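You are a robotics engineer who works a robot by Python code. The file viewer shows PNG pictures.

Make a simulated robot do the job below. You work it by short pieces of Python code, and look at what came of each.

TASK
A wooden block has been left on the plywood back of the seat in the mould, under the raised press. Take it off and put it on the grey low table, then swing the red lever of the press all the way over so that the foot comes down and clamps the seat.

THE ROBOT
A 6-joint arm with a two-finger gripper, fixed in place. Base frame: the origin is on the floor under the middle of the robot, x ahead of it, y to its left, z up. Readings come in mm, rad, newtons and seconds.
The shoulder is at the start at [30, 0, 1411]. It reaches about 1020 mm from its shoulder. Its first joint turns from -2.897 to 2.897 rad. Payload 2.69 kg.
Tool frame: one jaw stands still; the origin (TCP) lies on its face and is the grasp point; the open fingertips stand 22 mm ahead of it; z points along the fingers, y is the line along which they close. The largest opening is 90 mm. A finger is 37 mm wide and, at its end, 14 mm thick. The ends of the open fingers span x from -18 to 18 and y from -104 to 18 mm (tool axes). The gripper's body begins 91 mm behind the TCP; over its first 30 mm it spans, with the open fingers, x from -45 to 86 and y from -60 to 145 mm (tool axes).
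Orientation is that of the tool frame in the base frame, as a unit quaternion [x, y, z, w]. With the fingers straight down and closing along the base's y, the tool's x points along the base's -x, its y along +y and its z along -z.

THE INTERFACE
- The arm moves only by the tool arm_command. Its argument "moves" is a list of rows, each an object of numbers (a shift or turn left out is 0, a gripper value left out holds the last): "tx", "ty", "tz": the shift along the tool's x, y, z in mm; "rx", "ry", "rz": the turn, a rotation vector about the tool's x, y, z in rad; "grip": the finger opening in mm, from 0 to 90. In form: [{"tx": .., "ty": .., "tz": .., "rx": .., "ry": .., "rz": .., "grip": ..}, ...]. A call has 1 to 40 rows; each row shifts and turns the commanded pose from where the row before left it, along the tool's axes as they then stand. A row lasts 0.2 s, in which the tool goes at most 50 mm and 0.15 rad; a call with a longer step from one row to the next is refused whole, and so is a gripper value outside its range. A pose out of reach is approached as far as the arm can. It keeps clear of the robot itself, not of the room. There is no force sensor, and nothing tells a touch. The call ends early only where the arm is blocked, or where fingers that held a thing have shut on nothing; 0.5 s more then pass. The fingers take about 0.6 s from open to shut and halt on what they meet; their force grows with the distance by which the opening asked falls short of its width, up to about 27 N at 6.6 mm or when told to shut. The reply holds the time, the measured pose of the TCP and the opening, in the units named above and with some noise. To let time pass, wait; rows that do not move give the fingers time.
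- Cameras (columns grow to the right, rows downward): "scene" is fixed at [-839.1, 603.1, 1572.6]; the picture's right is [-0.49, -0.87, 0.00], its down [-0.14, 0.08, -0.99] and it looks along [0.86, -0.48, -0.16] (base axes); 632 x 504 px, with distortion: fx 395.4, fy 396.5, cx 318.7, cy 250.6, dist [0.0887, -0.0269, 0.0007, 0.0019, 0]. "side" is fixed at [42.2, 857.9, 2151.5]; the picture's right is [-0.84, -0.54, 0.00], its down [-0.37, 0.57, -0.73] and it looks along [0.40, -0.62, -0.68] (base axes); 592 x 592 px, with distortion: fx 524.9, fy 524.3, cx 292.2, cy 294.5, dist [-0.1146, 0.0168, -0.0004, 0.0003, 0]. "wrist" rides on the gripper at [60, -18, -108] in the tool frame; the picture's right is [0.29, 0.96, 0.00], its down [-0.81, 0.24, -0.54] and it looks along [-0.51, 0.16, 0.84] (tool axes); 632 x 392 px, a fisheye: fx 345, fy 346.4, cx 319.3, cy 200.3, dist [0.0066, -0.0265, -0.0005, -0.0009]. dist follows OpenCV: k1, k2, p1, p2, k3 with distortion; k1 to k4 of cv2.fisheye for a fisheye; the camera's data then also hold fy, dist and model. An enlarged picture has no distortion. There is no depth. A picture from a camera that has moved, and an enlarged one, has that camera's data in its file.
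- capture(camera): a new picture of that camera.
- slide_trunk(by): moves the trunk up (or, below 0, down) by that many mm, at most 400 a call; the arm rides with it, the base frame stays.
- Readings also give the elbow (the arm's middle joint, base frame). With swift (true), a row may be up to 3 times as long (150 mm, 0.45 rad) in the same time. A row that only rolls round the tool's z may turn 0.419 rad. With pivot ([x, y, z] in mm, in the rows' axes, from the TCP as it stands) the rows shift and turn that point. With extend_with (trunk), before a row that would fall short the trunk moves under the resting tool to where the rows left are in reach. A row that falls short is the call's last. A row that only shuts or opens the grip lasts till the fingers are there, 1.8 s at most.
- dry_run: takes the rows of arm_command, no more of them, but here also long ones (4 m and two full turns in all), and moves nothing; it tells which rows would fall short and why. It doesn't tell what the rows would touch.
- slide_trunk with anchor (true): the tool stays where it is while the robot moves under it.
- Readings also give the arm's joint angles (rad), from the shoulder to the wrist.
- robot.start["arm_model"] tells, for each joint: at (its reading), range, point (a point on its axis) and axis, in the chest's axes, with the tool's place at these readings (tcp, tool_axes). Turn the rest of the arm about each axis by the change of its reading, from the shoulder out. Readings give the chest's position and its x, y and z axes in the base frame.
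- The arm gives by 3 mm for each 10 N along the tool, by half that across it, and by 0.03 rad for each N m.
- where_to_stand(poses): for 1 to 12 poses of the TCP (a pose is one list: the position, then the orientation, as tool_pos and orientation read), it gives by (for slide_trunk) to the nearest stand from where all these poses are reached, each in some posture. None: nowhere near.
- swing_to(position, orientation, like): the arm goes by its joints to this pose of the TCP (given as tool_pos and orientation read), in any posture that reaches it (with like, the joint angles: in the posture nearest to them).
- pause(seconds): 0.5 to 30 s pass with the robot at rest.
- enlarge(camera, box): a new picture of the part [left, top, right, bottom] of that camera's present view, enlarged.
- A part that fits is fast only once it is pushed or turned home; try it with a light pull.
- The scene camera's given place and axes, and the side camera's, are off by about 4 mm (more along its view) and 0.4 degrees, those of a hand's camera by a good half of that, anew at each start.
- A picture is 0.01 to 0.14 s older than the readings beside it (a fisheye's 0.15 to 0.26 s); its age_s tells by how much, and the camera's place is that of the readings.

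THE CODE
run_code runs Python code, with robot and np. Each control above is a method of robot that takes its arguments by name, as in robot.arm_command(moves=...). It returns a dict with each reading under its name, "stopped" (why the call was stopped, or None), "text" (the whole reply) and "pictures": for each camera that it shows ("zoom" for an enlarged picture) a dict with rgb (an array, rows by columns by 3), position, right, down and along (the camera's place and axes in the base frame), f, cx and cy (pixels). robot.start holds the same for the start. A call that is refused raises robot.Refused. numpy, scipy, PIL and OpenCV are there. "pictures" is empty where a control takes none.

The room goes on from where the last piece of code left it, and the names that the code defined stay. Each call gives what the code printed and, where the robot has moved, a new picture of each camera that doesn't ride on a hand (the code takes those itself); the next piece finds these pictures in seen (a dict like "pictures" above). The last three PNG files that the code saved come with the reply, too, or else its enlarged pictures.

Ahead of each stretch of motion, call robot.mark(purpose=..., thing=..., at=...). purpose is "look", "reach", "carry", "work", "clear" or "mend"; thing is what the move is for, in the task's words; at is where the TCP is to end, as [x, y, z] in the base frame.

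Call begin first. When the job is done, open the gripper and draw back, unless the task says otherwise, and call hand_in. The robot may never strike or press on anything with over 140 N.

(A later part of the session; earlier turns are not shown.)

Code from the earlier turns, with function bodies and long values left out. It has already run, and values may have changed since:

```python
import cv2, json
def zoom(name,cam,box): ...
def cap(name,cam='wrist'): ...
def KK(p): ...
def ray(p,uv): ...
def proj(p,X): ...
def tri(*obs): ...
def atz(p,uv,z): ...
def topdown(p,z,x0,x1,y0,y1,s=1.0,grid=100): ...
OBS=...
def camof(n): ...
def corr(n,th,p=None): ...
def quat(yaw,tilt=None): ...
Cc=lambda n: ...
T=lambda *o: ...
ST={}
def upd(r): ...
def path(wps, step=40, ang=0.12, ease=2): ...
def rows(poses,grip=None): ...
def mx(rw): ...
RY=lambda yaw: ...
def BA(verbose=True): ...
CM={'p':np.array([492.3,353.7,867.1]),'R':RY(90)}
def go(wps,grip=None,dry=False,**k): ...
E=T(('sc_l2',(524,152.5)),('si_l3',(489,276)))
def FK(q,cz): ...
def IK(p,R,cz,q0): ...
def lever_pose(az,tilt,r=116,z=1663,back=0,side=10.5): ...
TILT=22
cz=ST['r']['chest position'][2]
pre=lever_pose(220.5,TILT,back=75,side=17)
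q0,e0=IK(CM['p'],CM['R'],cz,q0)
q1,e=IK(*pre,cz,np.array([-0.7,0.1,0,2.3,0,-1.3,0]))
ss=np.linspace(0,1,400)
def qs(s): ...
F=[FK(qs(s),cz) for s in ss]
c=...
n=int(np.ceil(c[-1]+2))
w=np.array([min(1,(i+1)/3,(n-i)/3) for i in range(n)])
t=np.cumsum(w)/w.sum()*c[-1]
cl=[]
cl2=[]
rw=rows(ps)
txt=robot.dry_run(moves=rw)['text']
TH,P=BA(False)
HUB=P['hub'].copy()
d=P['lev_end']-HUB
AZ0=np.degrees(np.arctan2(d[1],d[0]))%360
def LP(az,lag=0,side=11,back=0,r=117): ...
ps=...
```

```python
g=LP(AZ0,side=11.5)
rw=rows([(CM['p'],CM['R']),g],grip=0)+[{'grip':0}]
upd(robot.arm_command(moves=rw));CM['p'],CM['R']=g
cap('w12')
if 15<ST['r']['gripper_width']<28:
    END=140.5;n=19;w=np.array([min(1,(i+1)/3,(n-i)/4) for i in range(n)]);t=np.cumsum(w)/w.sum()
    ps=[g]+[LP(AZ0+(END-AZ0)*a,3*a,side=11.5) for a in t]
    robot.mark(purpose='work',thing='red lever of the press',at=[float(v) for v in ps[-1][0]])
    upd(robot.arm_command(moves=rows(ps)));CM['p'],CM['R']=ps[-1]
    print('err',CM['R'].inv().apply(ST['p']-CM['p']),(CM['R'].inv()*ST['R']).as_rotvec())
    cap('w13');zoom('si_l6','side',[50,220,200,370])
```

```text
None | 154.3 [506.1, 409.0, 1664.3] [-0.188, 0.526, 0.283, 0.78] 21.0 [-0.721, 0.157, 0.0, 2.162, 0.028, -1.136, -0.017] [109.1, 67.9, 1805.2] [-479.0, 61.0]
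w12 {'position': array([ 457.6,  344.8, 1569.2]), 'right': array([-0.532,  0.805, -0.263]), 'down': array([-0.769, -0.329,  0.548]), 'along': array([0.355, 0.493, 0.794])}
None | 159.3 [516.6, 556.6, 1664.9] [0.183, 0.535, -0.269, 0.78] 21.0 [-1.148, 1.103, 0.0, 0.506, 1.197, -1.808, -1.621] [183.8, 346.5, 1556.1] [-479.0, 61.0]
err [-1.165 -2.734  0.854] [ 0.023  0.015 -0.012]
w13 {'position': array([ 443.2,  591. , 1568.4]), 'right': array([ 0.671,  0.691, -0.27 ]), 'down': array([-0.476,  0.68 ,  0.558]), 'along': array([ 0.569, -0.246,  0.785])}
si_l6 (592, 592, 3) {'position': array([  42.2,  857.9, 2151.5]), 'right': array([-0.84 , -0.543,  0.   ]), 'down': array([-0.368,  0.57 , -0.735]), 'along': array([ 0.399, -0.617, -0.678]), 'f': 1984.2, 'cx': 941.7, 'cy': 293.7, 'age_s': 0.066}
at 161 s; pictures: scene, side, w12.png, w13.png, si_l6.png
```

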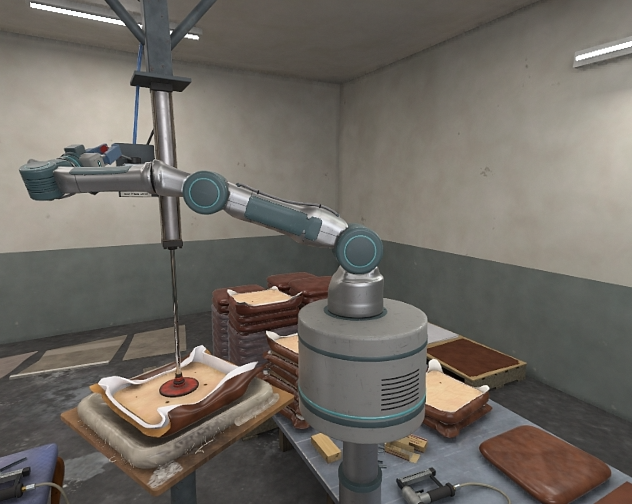

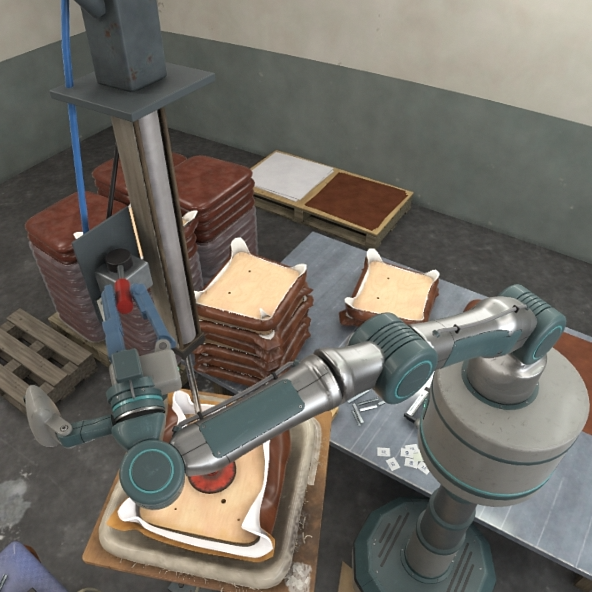

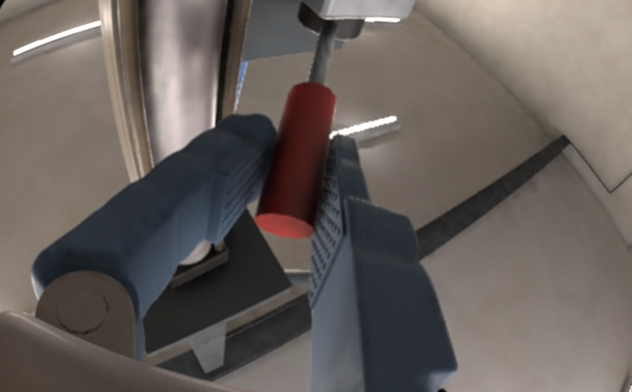

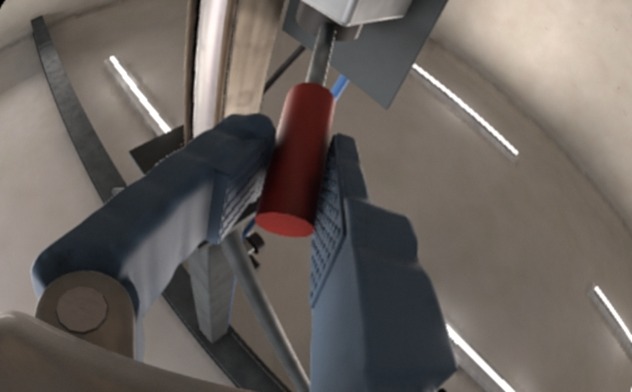

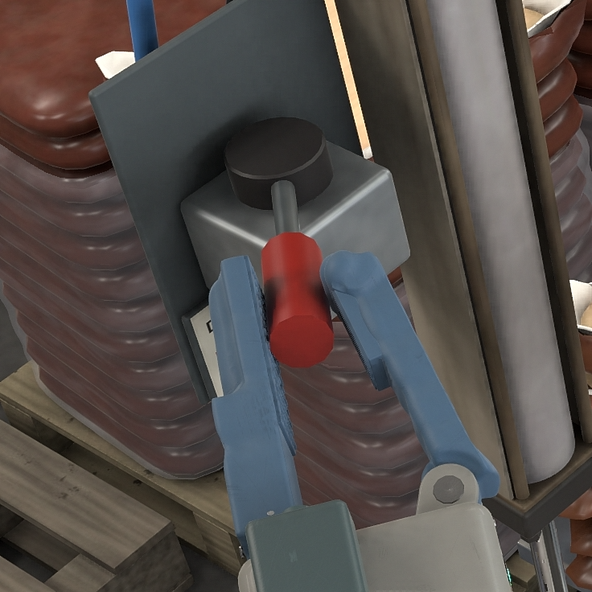

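```python
def laz(n,uv):
    X=atz(Cc(n),uv,P['lev_end'][2]);d=X-HUB;return np.degrees(np.arctan2(d[1],d[0]))%360,np.linalg.norm(d[:2])
print(laz('si_l6',(302.5,341)),laz('si_l3',(489,276)))
def redc(name):
    p=zoom(name,'side',[80,245,170,335]);im=p['rgb'].astype(int)
    m=((im[...,0]>120)&(im[...,0]>2.6*im[...,1])&(im[...,0]>2.6*im[...,2])).astype(np.uint8)
    n,l,s,c=cv2.connectedComponentsWithStats(m);i=1+np.argmax(s[1:,4]);ys,xs=np.nonzero(l==i)
    y=ys.max()-43;x=(xs[ys==y].min()+xs[ys==y].max())/2
    print((x,y),laz(name,(x,y)))
redc('si_l7')
pl=T(('sc_lever',(128,117)),('si_lever',(13,214)));pr=T(('sc_lever',(368,127)),('si_lever',(234,71)));print(np.degrees(np.arctan2(*(pl[0]-pr[0])[[1,0]]))+90)
```

```text
(np.float64(141.7115850980595), np.float64(134.06171242678883)) (np.float64(220.1466754644594), np.float64(134.44356155601932))
si_l7 (592, 592, 3) {'position': array([  42.2,  857.9, 2151.5]), 'right': array([-0.84 , -0.543,  0.   ]), 'down': array([-0.368,  0.57 , -0.735]), 'along': array([ 0.399, -0.617, -0.678]), 'f': 3319.5, 'cx': 1369.6, 'cy': 324.9, 'age_s': 0.089}
(np.float64(298.0), np.int64(384)) (np.float64(141.80143869378242), np.float64(127.70885062977851))
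180.44429770021526
at 165 s; pictures: si_l7.png
```

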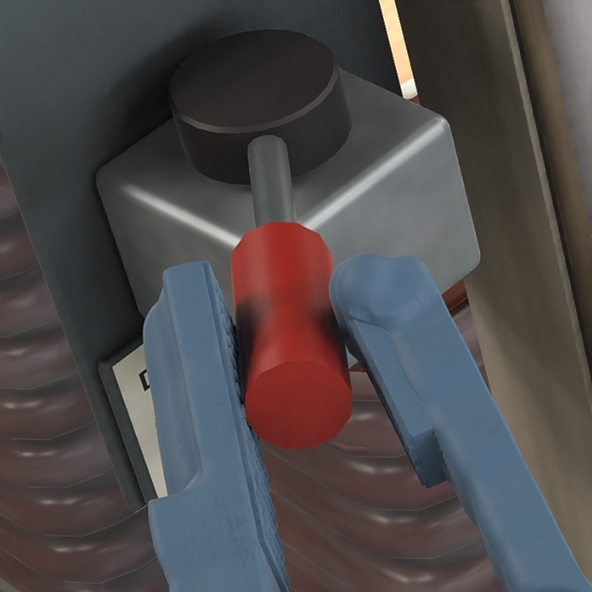

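```python
ps=[(CM['p'],CM['R']),LP(138,3.5,side=11.5),LP(136,4,side=11.5)]
txt=robot.dry_run(moves=rows(ps))['text'];print(txt)
if not txt.startswith('every'):
    ps=[(CM['p'],CM['R']),LP(138,4.5,side=11.5),LP(136,6,side=11.5)];print(robot.dry_run(moves=rows(ps))['text'])
robot.mark(purpose='work',thing='red lever of the press',at=[float(v) for v in ps[-1][0]])
upd(robot.arm_command(moves=rows(ps)));CM['p'],CM['R']=ps[-1]
print('err',CM['R'].inv().apply(ST['p']-CM['p']),(CM['R'].inv()*ST['R']).as_rotvec())
redc('si_l8')
```

```text
would fall short: row 2 (row 2: the arm is stretched; short by 7.0 mm and 0.017 rad; no clear posture reaches the last pose from here; it does with the tool turned by [-0.157, 0.122, 0.489] rad about the base axes; with extend_with the robot looks for a place from which the rows are in reach)
would fall short: row 2 (row 2: the arm is stretched; short by 4.0 mm and 0.0 rad; the last pose is in reach with the trunk moved by 50.0 mm; with extend_with the robot looks for a place from which the rows are in reach)
None | 170.1 [519.3, 560.8, 1664.6] [0.189, 0.531, -0.276, 0.779] 21.5 [-1.145, 1.262, 0.0, 0.194, 1.162, -1.768, -1.772] [195.2, 362.8, 1496.8] [-479.0, 61.0]
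err [-1.37  -6.923 -0.453] [ 0.018  0.01  -0.006]
si_l8 (592, 592, 3) {'position': array([  42.2,  857.9, 2151.5]), 'right': array([-0.84 , -0.543,  0.   ]), 'down': array([-0.368,  0.57 , -0.735]), 'along': array([ 0.399, -0.617, -0.678]), 'f': 3319.5, 'cx': 1369.6, 'cy': 324.9, 'age_s': 0.068}
(np.float64(278.5), np.int64(383)) (np.float64(140.05313520098923), np.float64(126.09673923632499))
at 171 s; pictures: scene, side, si_l8.png
```

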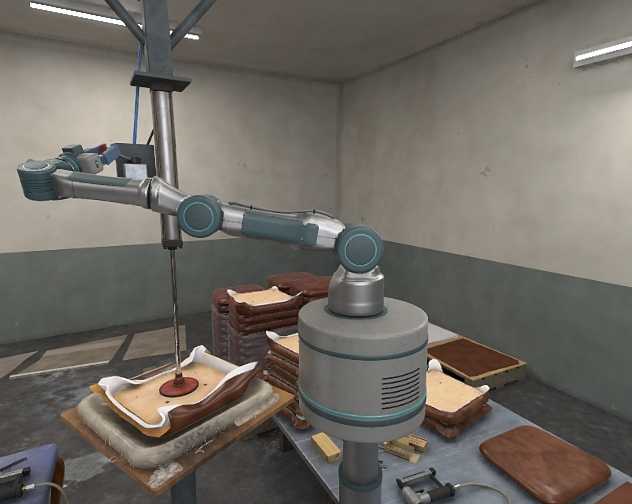

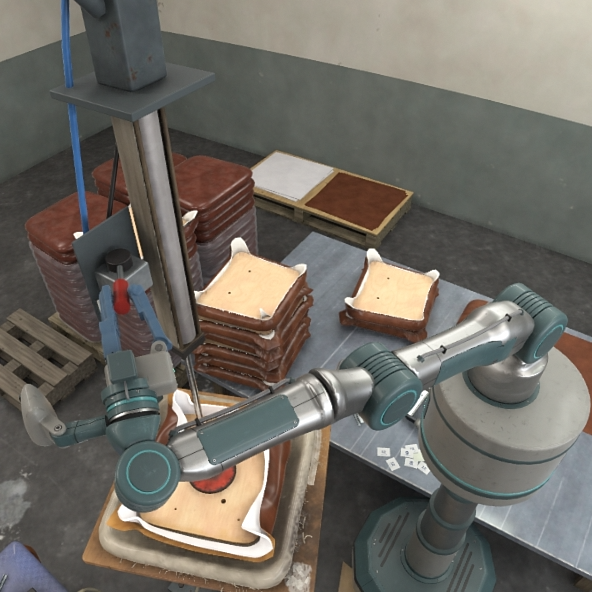

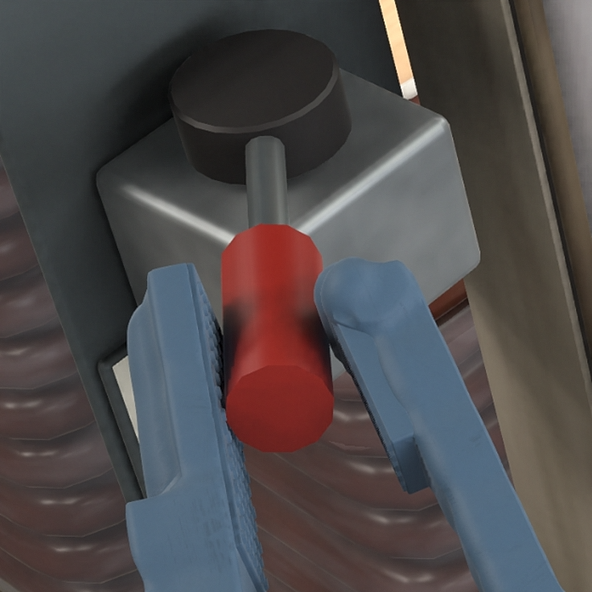

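```python
a=LP(140,9,side=20,back=10);b=LP(140,17,side=20,back=35)
out=[(a[0]+[0,0,-16],a[1]),(b[0]+[0,0,-42],b[1]),([430,555,1590],lever_pose(172,15)[1]),([340,470,1580],lever_pose(190,5)[1])]
ps=go(out,dry=True,step=30,ang=0.08,ease=2)
for p,R in ps:print(p.round(0),R.inv().apply(HUB+[134*np.cos(np.radians(140)),134*np.sin(np.radians(140)),14]-p).round(0))
```

```text
(14, np.float64(28.698036810015584), np.float64(0.0757992334086352))
every row is in reach
[ 524.  566. 1664.] [-10. -19. -15.]
[ 523.  567. 1660.] [-13. -19. -12.]
[ 519.  570. 1652.] [-19. -18.  -6.]
[ 510.  575. 1637.] [-30. -17.   8.]
[ 496.  581. 1615.] [-45. -16.  29.]
[ 482.  581. 1604.] [-51. -12.  44.]
[ 467.  576. 1598.] [-54.  -5.  55.]
[ 451.  567. 1594.] [-56.   5.  68.]
[ 434.  558. 1591.] [-57.  14.  81.]
[ 417.  547. 1588.] [-59.  22.  96.]
[ 399.  532. 1585.] [-62.  31. 113.]
[ 380.  514. 1583.] [-65.  42. 133.]
[ 360.  493. 1581.] [-68.  53. 154.]
[ 347.  478. 1580.] [-71.  59. 171.]
[ 340.  470. 1580.] [-72.  63. 179.]
at 175 s; pictures: scene, side
```

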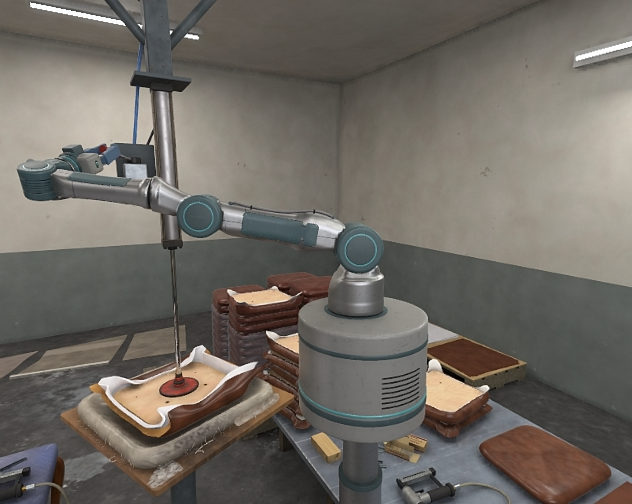

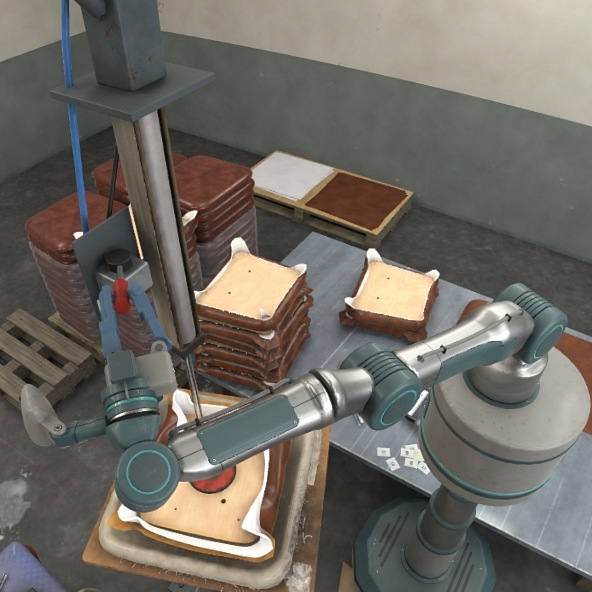

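```python
rw=rows(ps);rw[1]['ty']+=1;rw[2]['ty']+=1.5
rw=[{'grip':90}]+rw
txt=robot.dry_run(moves=rw)['text'];print(txt)
if txt.startswith('every'):
    robot.mark(purpose='clear',thing='red lever of the press',at=[340,470,1580])
    upd(robot.arm_command(moves=rw))
    redc('si_l9');zoom('sc_l9','scene',[85,125,185,205]);zoom('sc_f9','scene',[120,340,240,430])
```

```text
every row is in reach
None | 184.3 [341.5, 469.3, 1583.0] [-0.058, 0.673, 0.066, 0.734] 89.6 [-1.391, 0.241, 0.0, 2.096, 1.257, -1.381, -0.754] [55.6, 135.5, 1794.4] [-479.0, 61.0]
si_l9 (592, 592, 3) {'position': array([  42.2,  857.9, 2151.5]), 'right': array([-0.84 , -0.543,  0.   ]), 'down': array([-0.368,  0.57 , -0.735]), 'along': array([ 0.399, -0.617, -0.678]), 'f': 3319.5, 'cx': 1369.6, 'cy': 324.9, 'age_s': 0.097}
(np.float64(279.0), np.int64(408)) (np.float64(139.8617646275199), np.float64(133.8876896661256))
sc_l9 (504, 632, 3) {'position': array([-839.1,  603.1, 1572.6]), 'right': array([-0.49 , -0.872,  0.   ]), 'down': array([-0.141,  0.079, -0.987]), 'along': array([ 0.86 , -0.483, -0.162]), 'f': 2525.3, 'cx': 1465.4, 'cy': 787.9, 'age_s': 0.085}
sc_f9 (504, 632, 3) {'position': array([-839.1,  603.1, 1572.6]), 'right': array([-0.49 , -0.872,  0.   ]), 'down': array([-0.141,  0.079, -0.987]), 'along': array([ 0.86 , -0.483, -0.162]), 'f': 2132.3, 'cx': 1049.3, 'cy': -456.0, 'age_s': 0.097}
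at 186 s; pictures: scene, side, si_l9.png, sc_l9.png, sc_f9.png
```

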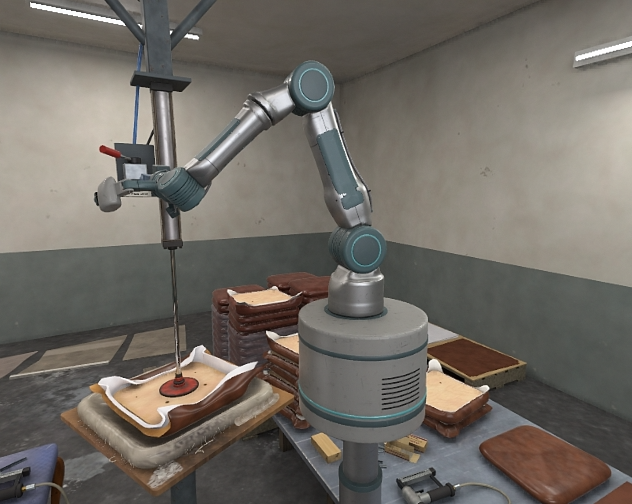

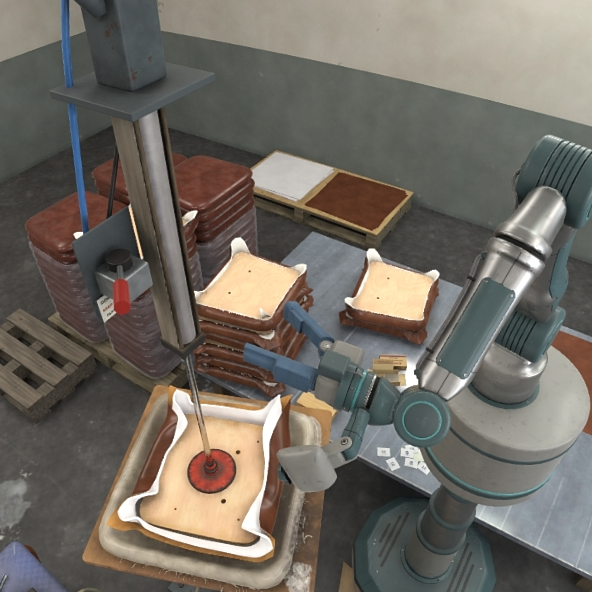

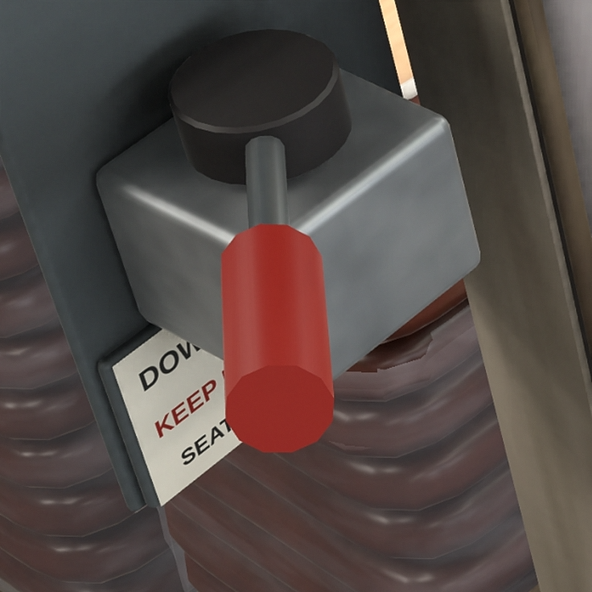

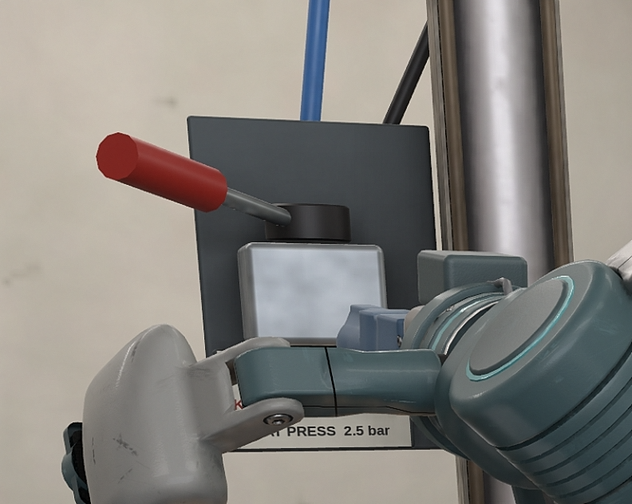

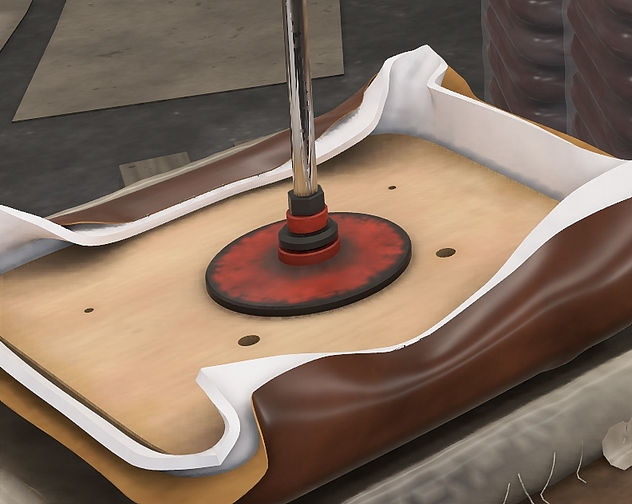

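```python
for nm,xy,uv in [('foot',(603,383),(308.5,263.5)),('hole1',P['h1'][:2],(392.5,188)),('hole3',P['h3'][:2],(89,310.5))]:
    o,d=ray(Cc('sc_f9'),uv);t=np.dot(np.array(xy)-o[:2],d[:2])/np.dot(d[:2],d[:2]);print(nm,o+t*d)
zoom('si_f10','side',[150,410,280,540]);zoom('sc_b10','scene',[280,410,370,490]);
```

```text
foot [602.762 381.448 843.784]
hole1 [695.795 304.832 840.745]
hole3 [613.73  519.07  841.145]
si_f10 (592, 592, 3) {'position': array([  42.2,  857.9, 2151.5]), 'right': array([-0.84 , -0.543,  0.   ]), 'down': array([-0.368,  0.57 , -0.735]), 'along': array([ 0.399, -0.617, -0.678]), 'f': 2244.3, 'cx': 637.3, 'cy': -497.3, 'age_s': 0.064}
sc_b10 (504, 632, 3) {'position': array([-839.1,  603.1, 1572.6]), 'right': array([-0.49 , -0.872,  0.   ]), 'down': array([-0.141,  0.079, -0.987]), 'along': array([ 0.86 , -0.483, -0.162]), 'f': 2637.8, 'cx': 275.7, 'cy': -1043.8, 'age_s': 0.092}
at 191 s; pictures: si_f10.png, sc_b10.png
```

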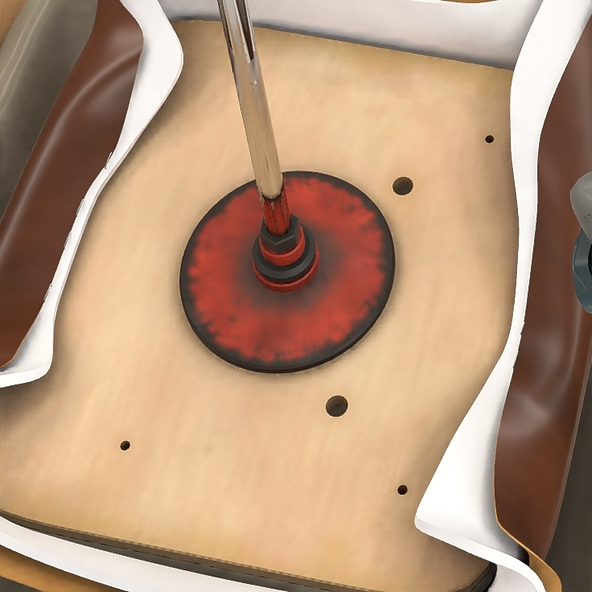

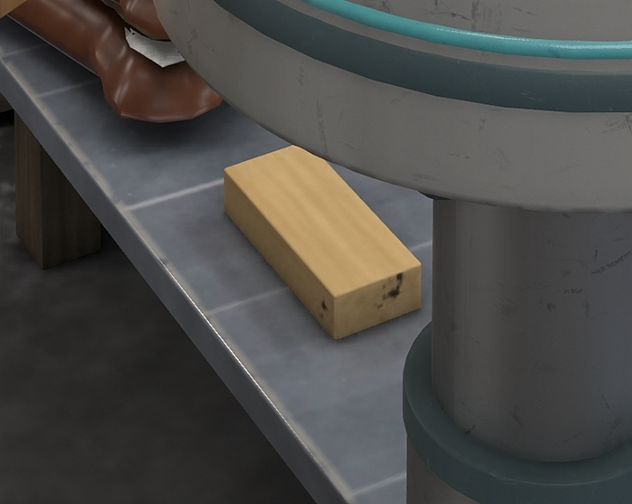

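Request:
hand_in()

```text
Handed in.
```

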